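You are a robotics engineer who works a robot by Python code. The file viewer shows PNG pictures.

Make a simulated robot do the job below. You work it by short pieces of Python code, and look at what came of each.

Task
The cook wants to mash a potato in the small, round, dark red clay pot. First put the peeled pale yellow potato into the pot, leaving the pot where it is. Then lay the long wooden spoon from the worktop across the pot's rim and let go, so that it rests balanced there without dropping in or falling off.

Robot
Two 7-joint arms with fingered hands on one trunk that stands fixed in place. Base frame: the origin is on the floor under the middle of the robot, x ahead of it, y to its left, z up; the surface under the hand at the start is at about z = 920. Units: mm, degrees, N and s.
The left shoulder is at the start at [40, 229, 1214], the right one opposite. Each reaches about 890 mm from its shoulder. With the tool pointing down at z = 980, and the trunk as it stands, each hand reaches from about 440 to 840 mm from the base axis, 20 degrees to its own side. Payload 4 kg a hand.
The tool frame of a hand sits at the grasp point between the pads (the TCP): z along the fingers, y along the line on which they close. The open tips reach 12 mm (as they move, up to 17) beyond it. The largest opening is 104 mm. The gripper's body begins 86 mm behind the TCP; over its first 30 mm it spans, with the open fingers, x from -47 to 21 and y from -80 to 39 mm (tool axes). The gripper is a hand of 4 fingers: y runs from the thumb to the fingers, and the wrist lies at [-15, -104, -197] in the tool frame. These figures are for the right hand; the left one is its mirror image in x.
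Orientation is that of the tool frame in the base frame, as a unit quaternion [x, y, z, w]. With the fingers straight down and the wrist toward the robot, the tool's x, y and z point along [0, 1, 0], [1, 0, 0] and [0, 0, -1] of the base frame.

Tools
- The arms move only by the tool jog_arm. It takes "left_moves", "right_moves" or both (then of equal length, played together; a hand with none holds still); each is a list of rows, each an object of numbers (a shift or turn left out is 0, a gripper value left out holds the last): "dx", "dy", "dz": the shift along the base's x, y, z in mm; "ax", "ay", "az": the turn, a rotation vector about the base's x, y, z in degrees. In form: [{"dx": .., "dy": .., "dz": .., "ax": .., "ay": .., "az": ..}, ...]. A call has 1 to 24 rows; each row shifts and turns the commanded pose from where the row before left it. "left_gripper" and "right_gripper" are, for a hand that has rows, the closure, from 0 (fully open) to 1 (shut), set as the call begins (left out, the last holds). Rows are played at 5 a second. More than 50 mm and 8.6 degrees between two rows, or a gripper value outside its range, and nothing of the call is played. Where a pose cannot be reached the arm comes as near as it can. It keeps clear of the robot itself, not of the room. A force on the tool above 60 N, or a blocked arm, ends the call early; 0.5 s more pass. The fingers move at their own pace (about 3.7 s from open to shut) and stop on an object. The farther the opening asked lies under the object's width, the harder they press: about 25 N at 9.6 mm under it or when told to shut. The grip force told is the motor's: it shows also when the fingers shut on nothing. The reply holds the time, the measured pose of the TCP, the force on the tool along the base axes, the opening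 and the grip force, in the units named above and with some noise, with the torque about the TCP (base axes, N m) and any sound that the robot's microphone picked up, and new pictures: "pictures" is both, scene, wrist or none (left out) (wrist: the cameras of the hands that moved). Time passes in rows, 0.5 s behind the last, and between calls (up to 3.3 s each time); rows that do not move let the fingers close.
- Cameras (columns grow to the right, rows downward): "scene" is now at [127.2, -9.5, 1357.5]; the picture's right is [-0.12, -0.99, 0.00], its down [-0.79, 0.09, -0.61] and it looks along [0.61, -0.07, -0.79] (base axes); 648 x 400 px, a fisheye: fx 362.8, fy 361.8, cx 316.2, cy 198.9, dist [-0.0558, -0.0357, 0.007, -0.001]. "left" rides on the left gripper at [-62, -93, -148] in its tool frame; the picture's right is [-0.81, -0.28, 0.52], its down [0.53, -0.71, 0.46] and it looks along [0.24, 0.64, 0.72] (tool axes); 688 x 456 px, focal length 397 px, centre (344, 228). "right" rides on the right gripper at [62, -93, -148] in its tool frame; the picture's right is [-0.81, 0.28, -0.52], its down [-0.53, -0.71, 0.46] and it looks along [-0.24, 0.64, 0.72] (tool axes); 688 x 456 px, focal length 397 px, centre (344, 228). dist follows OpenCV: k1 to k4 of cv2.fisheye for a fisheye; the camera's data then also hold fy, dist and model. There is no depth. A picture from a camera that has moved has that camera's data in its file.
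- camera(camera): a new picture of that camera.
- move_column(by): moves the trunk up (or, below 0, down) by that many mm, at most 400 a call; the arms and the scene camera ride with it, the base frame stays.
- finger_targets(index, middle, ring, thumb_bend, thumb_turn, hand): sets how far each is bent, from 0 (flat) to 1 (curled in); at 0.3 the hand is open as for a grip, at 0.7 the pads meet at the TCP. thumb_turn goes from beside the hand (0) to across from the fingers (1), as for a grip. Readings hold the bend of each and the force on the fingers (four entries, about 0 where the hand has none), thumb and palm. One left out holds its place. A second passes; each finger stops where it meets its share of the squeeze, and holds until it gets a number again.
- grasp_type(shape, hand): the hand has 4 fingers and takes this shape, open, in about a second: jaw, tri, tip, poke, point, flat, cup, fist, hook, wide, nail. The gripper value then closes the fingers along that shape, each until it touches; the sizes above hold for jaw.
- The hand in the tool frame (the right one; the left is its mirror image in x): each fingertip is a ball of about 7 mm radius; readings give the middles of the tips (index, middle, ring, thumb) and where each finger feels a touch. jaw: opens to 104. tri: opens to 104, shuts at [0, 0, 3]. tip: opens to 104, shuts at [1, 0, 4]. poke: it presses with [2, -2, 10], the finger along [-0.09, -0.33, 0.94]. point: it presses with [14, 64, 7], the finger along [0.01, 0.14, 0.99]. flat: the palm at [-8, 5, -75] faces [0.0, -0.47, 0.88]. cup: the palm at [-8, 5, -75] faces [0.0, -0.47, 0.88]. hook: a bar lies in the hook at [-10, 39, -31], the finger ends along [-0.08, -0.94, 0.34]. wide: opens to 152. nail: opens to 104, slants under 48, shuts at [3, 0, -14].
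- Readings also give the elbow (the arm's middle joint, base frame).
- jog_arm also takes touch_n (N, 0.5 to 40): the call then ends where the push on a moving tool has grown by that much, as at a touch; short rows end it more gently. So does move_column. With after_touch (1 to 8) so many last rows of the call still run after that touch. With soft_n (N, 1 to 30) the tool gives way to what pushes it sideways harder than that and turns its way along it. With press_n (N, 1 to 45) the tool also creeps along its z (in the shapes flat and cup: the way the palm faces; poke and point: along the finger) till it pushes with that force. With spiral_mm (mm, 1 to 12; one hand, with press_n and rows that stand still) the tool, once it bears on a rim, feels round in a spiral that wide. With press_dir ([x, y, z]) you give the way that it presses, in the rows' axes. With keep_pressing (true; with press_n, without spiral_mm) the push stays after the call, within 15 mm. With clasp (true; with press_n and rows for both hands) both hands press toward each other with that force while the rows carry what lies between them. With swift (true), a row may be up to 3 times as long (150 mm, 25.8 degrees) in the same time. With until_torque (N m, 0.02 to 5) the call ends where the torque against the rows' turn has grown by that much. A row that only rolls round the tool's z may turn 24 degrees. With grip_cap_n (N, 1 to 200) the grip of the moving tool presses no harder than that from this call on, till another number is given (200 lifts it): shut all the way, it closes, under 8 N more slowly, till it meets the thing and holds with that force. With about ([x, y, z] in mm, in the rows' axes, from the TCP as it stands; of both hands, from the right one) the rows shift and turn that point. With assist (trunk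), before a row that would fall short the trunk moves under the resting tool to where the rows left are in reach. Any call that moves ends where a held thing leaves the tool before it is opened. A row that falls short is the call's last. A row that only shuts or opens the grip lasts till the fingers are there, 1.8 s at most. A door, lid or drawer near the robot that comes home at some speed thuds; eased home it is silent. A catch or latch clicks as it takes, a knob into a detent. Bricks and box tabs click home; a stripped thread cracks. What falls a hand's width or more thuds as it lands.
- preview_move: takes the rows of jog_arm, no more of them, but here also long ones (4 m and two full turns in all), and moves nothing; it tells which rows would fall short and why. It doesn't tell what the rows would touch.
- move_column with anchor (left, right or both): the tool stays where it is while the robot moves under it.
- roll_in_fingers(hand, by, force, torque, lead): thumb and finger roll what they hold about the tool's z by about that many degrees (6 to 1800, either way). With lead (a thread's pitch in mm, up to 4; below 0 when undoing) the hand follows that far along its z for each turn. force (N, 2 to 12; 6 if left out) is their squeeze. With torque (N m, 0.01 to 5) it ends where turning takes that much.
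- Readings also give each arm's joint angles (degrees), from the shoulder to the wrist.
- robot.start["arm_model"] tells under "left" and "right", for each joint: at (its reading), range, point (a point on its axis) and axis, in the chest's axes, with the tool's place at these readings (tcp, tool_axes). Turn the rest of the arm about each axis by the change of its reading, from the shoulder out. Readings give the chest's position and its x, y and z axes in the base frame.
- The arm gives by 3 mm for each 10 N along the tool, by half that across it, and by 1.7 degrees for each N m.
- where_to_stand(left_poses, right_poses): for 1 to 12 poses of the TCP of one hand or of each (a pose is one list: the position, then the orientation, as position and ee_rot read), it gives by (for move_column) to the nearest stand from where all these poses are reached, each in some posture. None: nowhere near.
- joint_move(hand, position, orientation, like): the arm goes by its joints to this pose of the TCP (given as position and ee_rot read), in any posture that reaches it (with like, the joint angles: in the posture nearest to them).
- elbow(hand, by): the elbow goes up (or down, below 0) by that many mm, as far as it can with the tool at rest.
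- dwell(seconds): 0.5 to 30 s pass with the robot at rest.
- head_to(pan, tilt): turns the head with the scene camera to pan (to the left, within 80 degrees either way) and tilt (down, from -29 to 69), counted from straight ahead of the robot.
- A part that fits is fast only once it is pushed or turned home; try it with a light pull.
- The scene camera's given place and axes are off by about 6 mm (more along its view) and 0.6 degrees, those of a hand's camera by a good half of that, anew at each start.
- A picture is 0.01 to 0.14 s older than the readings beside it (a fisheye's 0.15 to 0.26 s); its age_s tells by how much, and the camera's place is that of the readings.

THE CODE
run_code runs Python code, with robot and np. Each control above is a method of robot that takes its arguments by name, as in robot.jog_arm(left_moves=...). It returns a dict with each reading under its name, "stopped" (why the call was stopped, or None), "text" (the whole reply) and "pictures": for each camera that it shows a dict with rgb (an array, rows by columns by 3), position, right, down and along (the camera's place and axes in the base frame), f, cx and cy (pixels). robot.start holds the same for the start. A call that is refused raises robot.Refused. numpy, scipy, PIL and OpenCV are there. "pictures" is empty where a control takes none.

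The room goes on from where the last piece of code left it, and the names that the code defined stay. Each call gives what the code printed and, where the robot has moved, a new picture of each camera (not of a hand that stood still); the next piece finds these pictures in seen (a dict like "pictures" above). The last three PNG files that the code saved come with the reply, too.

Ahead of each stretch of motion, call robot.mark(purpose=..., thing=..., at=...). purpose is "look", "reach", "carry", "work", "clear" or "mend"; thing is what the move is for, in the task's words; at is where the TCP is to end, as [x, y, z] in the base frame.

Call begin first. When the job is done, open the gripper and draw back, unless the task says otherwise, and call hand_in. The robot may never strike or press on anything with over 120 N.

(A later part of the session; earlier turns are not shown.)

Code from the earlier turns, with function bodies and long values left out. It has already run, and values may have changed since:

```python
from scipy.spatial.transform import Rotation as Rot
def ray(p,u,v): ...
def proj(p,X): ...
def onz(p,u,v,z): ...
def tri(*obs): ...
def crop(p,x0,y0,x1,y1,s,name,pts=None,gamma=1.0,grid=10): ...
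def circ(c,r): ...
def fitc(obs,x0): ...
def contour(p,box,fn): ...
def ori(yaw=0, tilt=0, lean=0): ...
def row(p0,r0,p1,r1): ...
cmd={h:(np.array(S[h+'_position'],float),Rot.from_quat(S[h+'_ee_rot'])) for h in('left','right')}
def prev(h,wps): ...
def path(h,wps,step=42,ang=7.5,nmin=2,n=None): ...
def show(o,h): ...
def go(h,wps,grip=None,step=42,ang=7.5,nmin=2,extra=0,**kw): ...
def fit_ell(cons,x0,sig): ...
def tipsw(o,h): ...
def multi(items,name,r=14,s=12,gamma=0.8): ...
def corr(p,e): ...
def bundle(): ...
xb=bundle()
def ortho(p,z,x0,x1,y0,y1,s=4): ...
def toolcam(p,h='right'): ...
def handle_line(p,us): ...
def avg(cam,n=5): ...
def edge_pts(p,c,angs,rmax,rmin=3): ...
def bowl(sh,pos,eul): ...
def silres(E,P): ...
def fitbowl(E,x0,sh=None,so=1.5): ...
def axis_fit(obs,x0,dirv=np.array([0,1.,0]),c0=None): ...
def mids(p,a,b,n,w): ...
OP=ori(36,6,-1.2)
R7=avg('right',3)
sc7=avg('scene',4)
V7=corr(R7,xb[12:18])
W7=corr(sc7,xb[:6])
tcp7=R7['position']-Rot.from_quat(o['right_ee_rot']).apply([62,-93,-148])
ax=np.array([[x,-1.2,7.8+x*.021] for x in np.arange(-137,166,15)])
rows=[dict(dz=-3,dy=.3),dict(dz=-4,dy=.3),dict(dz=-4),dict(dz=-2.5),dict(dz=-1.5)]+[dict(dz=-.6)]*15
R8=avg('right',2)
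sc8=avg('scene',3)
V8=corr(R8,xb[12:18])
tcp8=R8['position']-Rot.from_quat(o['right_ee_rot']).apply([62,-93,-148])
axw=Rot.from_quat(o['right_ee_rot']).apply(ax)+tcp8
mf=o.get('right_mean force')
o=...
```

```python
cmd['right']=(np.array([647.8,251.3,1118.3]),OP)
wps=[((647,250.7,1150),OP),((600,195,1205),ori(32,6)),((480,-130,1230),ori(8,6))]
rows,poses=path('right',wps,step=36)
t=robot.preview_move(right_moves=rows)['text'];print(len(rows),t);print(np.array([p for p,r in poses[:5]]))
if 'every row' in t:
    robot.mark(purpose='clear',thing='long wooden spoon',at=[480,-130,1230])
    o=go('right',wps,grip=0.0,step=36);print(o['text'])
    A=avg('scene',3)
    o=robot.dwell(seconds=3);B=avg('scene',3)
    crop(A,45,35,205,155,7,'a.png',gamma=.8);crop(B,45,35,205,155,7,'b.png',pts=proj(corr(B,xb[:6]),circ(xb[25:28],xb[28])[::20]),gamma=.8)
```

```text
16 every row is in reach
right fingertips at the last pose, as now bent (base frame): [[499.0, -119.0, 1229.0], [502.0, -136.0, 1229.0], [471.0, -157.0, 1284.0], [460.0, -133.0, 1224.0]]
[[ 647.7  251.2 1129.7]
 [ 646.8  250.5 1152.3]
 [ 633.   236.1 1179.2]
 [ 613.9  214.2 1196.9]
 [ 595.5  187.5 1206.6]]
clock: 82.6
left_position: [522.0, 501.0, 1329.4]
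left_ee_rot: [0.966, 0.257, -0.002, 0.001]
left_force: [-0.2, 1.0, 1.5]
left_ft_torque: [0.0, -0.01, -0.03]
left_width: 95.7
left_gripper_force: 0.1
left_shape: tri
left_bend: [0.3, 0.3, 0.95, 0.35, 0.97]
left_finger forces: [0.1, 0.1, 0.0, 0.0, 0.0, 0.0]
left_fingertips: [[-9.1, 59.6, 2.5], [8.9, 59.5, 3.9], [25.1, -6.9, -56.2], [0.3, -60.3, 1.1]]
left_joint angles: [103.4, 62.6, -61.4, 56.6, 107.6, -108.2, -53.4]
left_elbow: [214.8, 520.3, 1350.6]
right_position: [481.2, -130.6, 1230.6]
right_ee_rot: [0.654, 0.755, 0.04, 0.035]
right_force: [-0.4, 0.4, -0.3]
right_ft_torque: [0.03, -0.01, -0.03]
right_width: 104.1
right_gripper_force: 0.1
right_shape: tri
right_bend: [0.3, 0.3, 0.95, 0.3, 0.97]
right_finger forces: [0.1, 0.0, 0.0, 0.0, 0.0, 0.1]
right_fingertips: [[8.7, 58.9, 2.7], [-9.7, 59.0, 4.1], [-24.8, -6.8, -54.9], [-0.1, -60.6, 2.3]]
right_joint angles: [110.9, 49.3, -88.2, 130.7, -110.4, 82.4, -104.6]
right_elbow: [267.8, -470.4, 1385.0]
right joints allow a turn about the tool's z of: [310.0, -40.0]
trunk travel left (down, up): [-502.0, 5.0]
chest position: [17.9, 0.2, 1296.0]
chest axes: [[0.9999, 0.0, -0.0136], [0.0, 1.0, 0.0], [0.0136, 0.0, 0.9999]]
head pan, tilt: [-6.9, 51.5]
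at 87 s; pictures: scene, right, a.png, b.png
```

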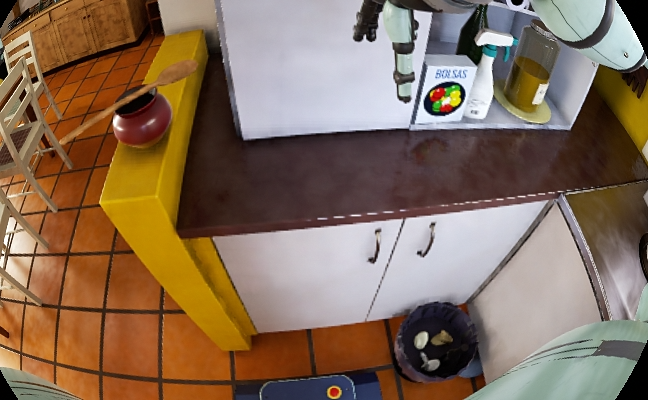

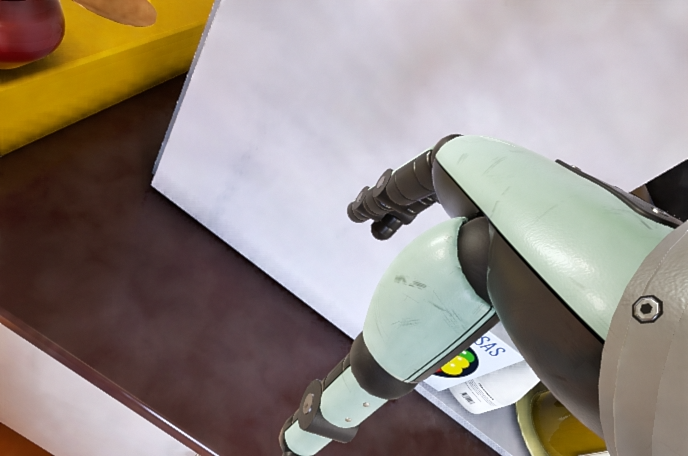

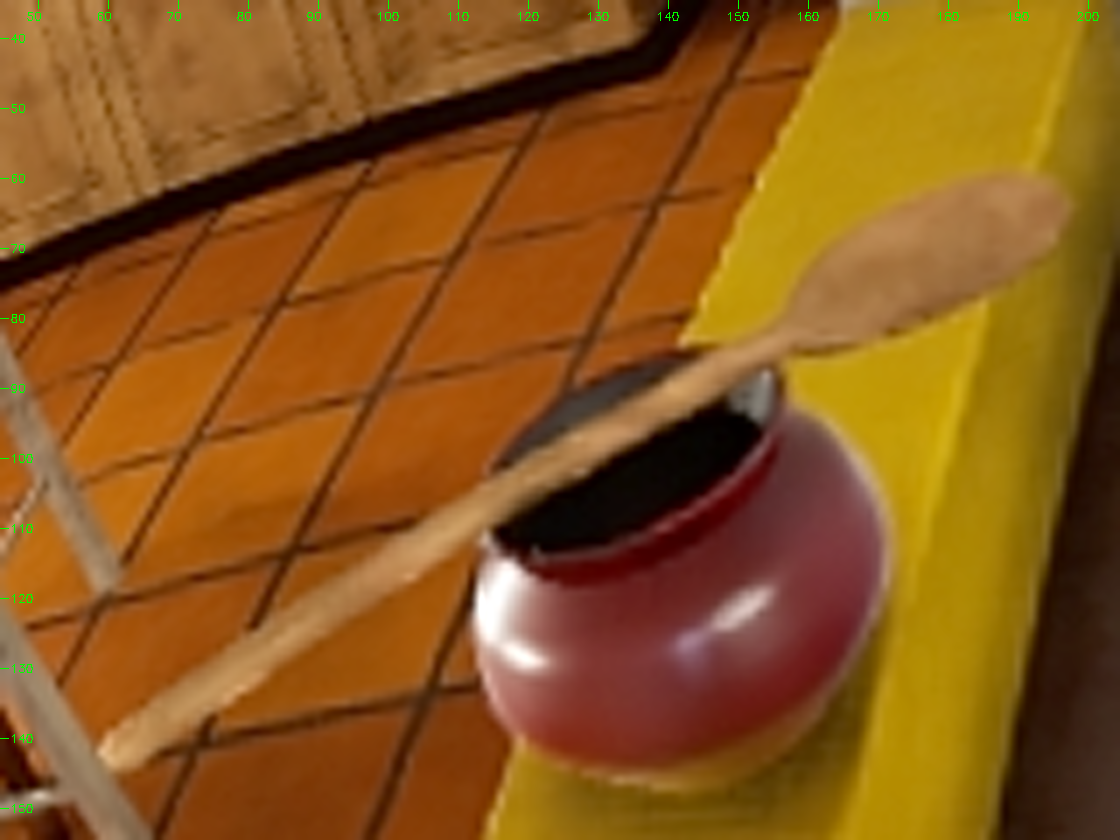

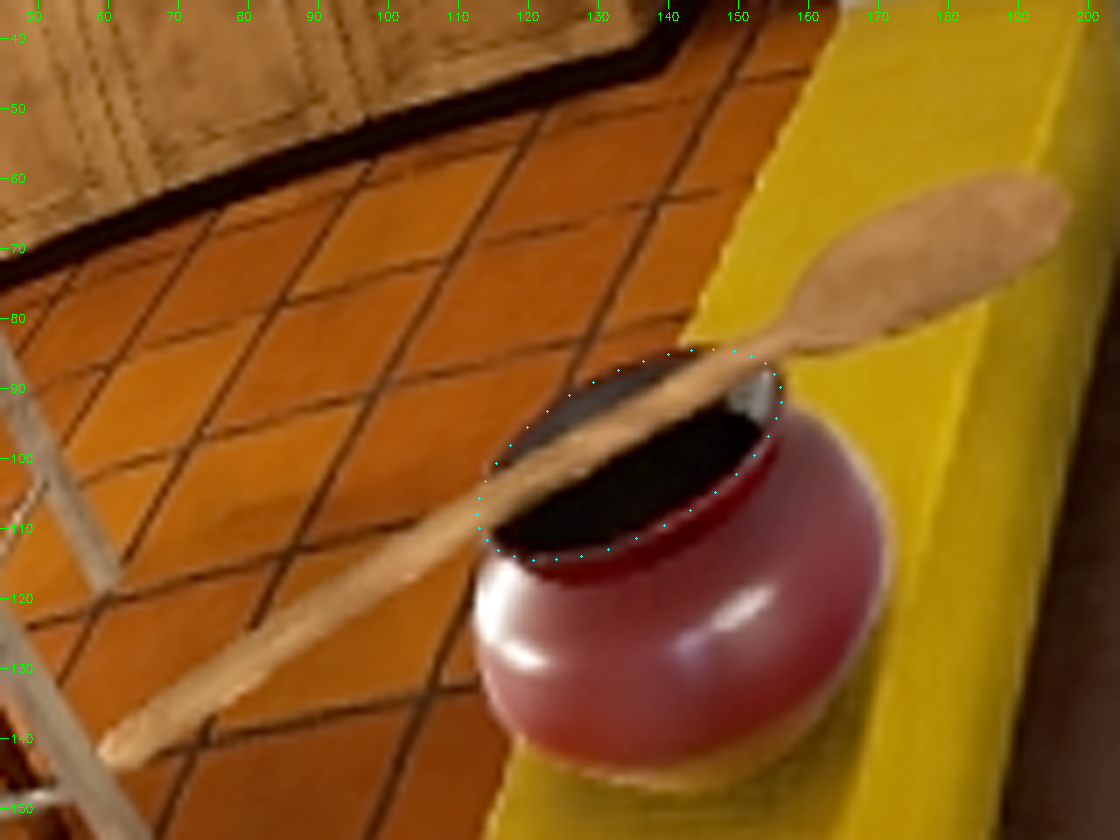

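Request:
hand_in()

```text
Handed in.
```

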